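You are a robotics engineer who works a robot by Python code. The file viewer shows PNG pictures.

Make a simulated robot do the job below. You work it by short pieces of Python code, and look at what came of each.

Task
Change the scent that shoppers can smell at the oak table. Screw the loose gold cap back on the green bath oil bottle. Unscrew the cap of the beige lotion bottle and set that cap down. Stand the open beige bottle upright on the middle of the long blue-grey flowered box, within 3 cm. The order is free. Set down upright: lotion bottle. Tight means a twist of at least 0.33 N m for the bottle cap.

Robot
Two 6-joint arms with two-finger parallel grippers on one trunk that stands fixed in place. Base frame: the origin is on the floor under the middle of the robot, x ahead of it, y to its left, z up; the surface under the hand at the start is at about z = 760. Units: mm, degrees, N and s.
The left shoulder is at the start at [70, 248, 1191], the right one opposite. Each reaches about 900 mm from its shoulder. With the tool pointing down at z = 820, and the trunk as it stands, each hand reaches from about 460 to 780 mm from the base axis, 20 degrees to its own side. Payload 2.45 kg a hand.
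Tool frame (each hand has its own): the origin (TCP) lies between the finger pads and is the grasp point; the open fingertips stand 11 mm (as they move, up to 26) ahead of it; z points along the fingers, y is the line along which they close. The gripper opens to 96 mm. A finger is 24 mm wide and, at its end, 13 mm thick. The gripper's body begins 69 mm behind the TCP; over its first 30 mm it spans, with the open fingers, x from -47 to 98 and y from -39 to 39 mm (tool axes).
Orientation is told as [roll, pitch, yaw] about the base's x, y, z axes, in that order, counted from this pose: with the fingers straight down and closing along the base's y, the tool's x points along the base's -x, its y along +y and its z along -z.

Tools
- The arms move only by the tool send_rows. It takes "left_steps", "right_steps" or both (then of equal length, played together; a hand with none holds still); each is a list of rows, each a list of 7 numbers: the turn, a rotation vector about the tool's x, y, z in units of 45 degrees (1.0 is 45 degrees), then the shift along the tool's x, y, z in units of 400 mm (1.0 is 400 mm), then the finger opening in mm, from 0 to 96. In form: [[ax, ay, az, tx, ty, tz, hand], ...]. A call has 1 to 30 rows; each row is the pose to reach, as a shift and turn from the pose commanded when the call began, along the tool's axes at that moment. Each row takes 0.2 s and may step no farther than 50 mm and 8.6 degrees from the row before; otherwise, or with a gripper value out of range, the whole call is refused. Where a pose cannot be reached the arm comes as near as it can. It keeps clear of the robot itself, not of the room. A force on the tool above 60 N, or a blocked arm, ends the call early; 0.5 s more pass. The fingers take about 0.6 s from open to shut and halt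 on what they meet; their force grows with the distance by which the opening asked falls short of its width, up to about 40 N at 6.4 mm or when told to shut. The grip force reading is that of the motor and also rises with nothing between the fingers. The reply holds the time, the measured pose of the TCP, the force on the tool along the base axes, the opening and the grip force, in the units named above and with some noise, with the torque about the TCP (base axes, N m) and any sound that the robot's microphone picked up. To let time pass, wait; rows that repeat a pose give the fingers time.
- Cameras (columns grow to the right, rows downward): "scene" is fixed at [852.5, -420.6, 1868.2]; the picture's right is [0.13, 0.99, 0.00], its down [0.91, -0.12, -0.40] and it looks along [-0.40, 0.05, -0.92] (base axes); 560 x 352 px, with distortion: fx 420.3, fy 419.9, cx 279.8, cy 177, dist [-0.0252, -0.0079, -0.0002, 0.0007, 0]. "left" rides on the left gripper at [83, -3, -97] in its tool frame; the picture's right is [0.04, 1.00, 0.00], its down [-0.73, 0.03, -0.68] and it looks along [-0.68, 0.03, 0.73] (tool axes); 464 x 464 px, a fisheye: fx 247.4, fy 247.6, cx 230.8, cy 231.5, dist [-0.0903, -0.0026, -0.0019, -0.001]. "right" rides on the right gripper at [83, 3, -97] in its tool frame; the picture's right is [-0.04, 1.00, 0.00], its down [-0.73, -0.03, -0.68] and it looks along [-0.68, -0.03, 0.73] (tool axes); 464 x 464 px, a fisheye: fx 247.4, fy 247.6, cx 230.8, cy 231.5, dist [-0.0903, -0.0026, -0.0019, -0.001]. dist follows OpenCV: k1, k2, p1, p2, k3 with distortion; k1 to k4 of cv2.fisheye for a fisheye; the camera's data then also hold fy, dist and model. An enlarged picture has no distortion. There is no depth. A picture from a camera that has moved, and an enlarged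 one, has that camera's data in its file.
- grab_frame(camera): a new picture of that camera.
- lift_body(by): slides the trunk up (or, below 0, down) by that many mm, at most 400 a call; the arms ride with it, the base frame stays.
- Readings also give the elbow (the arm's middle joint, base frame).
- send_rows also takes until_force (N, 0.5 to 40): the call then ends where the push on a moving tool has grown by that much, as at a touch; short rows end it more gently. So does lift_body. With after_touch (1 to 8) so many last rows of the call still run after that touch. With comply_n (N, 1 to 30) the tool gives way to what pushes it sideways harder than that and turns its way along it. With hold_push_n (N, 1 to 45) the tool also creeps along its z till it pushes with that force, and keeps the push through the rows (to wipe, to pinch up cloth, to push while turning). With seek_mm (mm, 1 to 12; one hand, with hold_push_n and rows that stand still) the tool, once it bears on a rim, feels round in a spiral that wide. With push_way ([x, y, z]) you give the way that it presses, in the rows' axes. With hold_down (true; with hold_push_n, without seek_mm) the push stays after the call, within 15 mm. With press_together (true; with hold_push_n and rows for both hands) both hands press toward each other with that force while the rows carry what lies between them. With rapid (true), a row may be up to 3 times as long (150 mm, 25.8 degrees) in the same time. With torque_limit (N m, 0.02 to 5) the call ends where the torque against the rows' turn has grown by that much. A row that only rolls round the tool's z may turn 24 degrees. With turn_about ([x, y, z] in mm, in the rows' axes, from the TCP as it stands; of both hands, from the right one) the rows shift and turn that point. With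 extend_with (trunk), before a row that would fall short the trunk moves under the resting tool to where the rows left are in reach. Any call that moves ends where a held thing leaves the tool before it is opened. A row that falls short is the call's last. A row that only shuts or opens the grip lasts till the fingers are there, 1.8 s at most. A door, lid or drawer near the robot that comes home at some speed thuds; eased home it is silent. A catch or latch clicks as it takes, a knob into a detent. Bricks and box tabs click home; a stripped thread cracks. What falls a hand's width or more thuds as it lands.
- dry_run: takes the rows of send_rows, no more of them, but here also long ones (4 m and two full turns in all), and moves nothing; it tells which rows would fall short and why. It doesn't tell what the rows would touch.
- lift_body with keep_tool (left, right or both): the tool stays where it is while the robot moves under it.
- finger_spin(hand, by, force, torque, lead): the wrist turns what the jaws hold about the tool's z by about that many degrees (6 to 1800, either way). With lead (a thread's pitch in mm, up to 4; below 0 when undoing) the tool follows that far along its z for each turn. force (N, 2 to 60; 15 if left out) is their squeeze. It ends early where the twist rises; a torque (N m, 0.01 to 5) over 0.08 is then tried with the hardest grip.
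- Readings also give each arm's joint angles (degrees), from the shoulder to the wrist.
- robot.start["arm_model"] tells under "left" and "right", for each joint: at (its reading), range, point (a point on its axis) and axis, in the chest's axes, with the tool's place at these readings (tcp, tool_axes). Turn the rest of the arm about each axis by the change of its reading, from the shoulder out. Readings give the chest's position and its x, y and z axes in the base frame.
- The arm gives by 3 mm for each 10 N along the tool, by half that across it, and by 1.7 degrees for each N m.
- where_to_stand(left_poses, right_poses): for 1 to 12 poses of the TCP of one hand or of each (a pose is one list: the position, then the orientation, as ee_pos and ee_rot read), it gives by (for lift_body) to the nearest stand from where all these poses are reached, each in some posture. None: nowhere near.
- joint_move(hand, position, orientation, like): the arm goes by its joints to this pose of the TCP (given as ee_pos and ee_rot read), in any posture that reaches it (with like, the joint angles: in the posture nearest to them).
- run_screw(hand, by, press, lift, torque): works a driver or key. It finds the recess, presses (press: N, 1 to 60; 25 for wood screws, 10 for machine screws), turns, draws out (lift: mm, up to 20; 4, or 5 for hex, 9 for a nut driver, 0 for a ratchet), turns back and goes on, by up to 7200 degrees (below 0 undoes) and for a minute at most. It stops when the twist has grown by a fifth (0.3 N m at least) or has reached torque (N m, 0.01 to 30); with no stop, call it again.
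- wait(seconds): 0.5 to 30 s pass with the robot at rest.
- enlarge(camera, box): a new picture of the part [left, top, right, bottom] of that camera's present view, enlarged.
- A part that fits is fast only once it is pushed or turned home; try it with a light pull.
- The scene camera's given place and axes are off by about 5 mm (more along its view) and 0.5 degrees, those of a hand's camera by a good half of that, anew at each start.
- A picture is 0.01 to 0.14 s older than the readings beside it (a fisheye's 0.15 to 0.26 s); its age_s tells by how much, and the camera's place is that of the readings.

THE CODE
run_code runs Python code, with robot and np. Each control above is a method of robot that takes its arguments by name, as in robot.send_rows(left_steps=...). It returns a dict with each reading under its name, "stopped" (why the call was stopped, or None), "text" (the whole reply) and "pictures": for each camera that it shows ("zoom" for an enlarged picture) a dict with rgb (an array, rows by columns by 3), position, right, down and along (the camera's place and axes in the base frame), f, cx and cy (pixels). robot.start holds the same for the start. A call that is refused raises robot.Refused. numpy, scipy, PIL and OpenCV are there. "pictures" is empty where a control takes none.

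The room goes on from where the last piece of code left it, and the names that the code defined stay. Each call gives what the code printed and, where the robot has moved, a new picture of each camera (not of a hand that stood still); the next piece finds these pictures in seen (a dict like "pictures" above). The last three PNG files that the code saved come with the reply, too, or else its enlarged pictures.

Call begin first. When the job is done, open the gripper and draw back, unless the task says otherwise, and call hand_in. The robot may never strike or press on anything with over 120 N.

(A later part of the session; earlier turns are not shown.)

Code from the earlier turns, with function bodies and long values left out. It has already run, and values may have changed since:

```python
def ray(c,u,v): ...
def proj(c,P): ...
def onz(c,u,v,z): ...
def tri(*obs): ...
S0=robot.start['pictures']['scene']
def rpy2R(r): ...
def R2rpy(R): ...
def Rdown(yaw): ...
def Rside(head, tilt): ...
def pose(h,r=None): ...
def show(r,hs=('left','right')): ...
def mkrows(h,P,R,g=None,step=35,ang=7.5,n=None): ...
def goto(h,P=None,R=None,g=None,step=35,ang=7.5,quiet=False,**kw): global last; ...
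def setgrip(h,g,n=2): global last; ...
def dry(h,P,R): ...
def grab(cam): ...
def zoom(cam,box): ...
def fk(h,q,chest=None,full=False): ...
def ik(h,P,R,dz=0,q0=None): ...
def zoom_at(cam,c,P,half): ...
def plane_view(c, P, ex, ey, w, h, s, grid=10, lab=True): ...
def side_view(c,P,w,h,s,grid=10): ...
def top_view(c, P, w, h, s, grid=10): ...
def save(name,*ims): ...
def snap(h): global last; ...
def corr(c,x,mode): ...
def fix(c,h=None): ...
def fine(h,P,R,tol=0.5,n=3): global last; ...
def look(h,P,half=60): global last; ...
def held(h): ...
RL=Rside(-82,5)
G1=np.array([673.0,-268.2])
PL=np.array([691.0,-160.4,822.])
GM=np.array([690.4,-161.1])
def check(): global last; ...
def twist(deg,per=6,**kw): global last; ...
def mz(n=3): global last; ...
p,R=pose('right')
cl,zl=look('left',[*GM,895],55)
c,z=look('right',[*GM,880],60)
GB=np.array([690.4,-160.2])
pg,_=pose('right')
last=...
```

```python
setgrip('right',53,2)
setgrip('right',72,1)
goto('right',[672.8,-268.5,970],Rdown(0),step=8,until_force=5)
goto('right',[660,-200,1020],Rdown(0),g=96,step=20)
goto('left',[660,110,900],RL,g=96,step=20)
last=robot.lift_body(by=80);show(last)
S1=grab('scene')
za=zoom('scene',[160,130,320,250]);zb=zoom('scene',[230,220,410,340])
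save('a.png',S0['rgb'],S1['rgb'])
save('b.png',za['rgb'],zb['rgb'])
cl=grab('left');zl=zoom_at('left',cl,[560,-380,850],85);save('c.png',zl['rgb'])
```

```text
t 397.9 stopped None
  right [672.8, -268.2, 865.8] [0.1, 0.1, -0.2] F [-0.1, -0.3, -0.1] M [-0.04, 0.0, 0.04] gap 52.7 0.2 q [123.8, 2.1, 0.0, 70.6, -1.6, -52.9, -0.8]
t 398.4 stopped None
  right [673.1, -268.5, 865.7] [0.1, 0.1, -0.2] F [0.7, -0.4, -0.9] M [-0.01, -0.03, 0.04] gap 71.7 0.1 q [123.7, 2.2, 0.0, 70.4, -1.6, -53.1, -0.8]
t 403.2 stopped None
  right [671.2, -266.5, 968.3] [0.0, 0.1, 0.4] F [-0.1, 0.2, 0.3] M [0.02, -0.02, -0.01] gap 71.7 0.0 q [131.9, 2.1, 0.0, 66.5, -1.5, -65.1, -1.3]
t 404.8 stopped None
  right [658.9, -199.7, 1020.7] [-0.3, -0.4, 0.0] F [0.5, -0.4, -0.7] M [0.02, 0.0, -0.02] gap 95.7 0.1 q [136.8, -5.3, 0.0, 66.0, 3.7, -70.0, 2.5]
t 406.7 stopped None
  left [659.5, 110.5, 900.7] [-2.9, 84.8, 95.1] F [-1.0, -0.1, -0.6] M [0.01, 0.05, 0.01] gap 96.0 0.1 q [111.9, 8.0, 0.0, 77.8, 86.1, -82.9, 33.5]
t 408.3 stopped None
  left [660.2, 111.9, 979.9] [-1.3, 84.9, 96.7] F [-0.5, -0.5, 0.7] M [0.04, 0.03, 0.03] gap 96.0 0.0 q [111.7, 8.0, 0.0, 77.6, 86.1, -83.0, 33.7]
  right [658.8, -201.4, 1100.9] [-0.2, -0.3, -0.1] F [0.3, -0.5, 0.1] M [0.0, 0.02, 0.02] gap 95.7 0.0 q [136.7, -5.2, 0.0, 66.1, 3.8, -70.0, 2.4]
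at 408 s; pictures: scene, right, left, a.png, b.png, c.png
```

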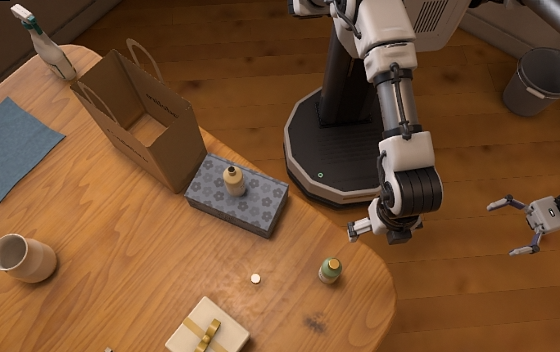

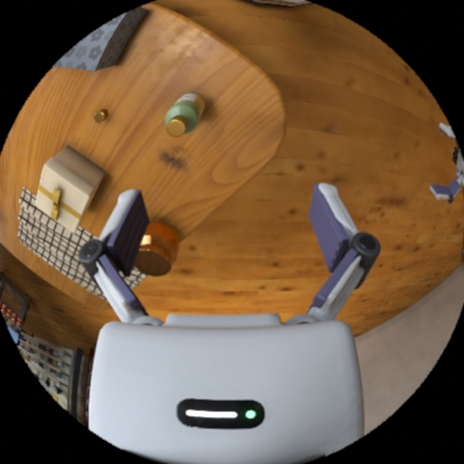

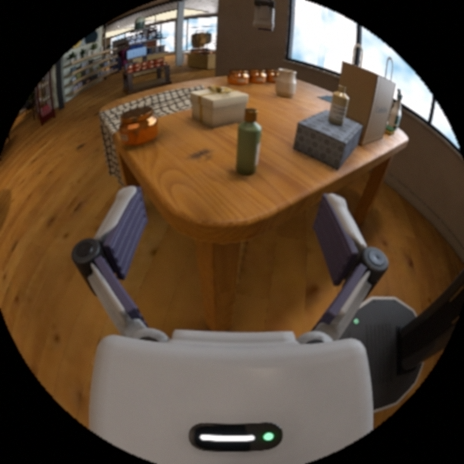

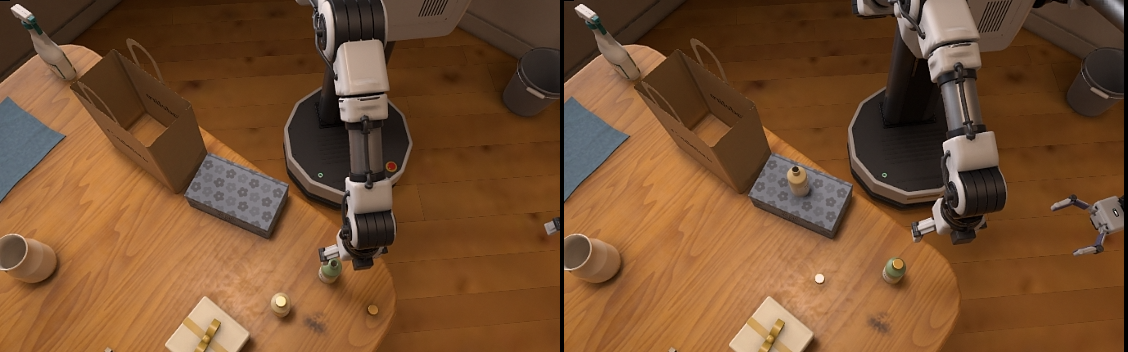

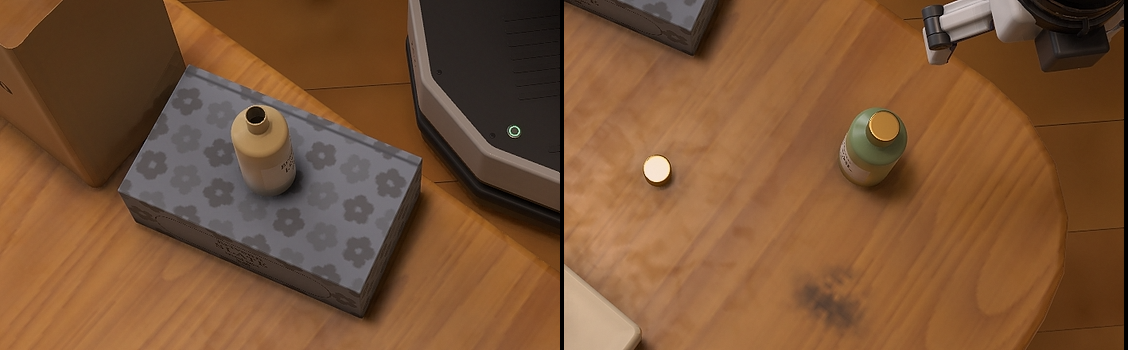

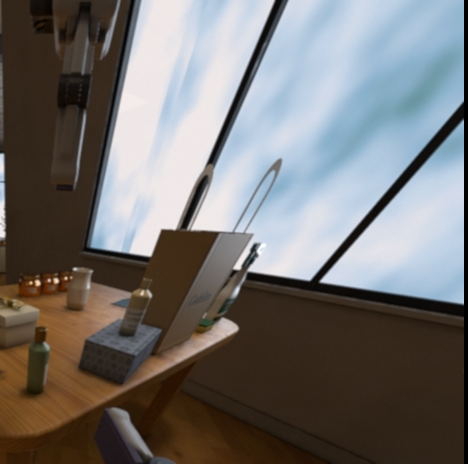

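Request:
hand_in()

```text
Handed in.
```

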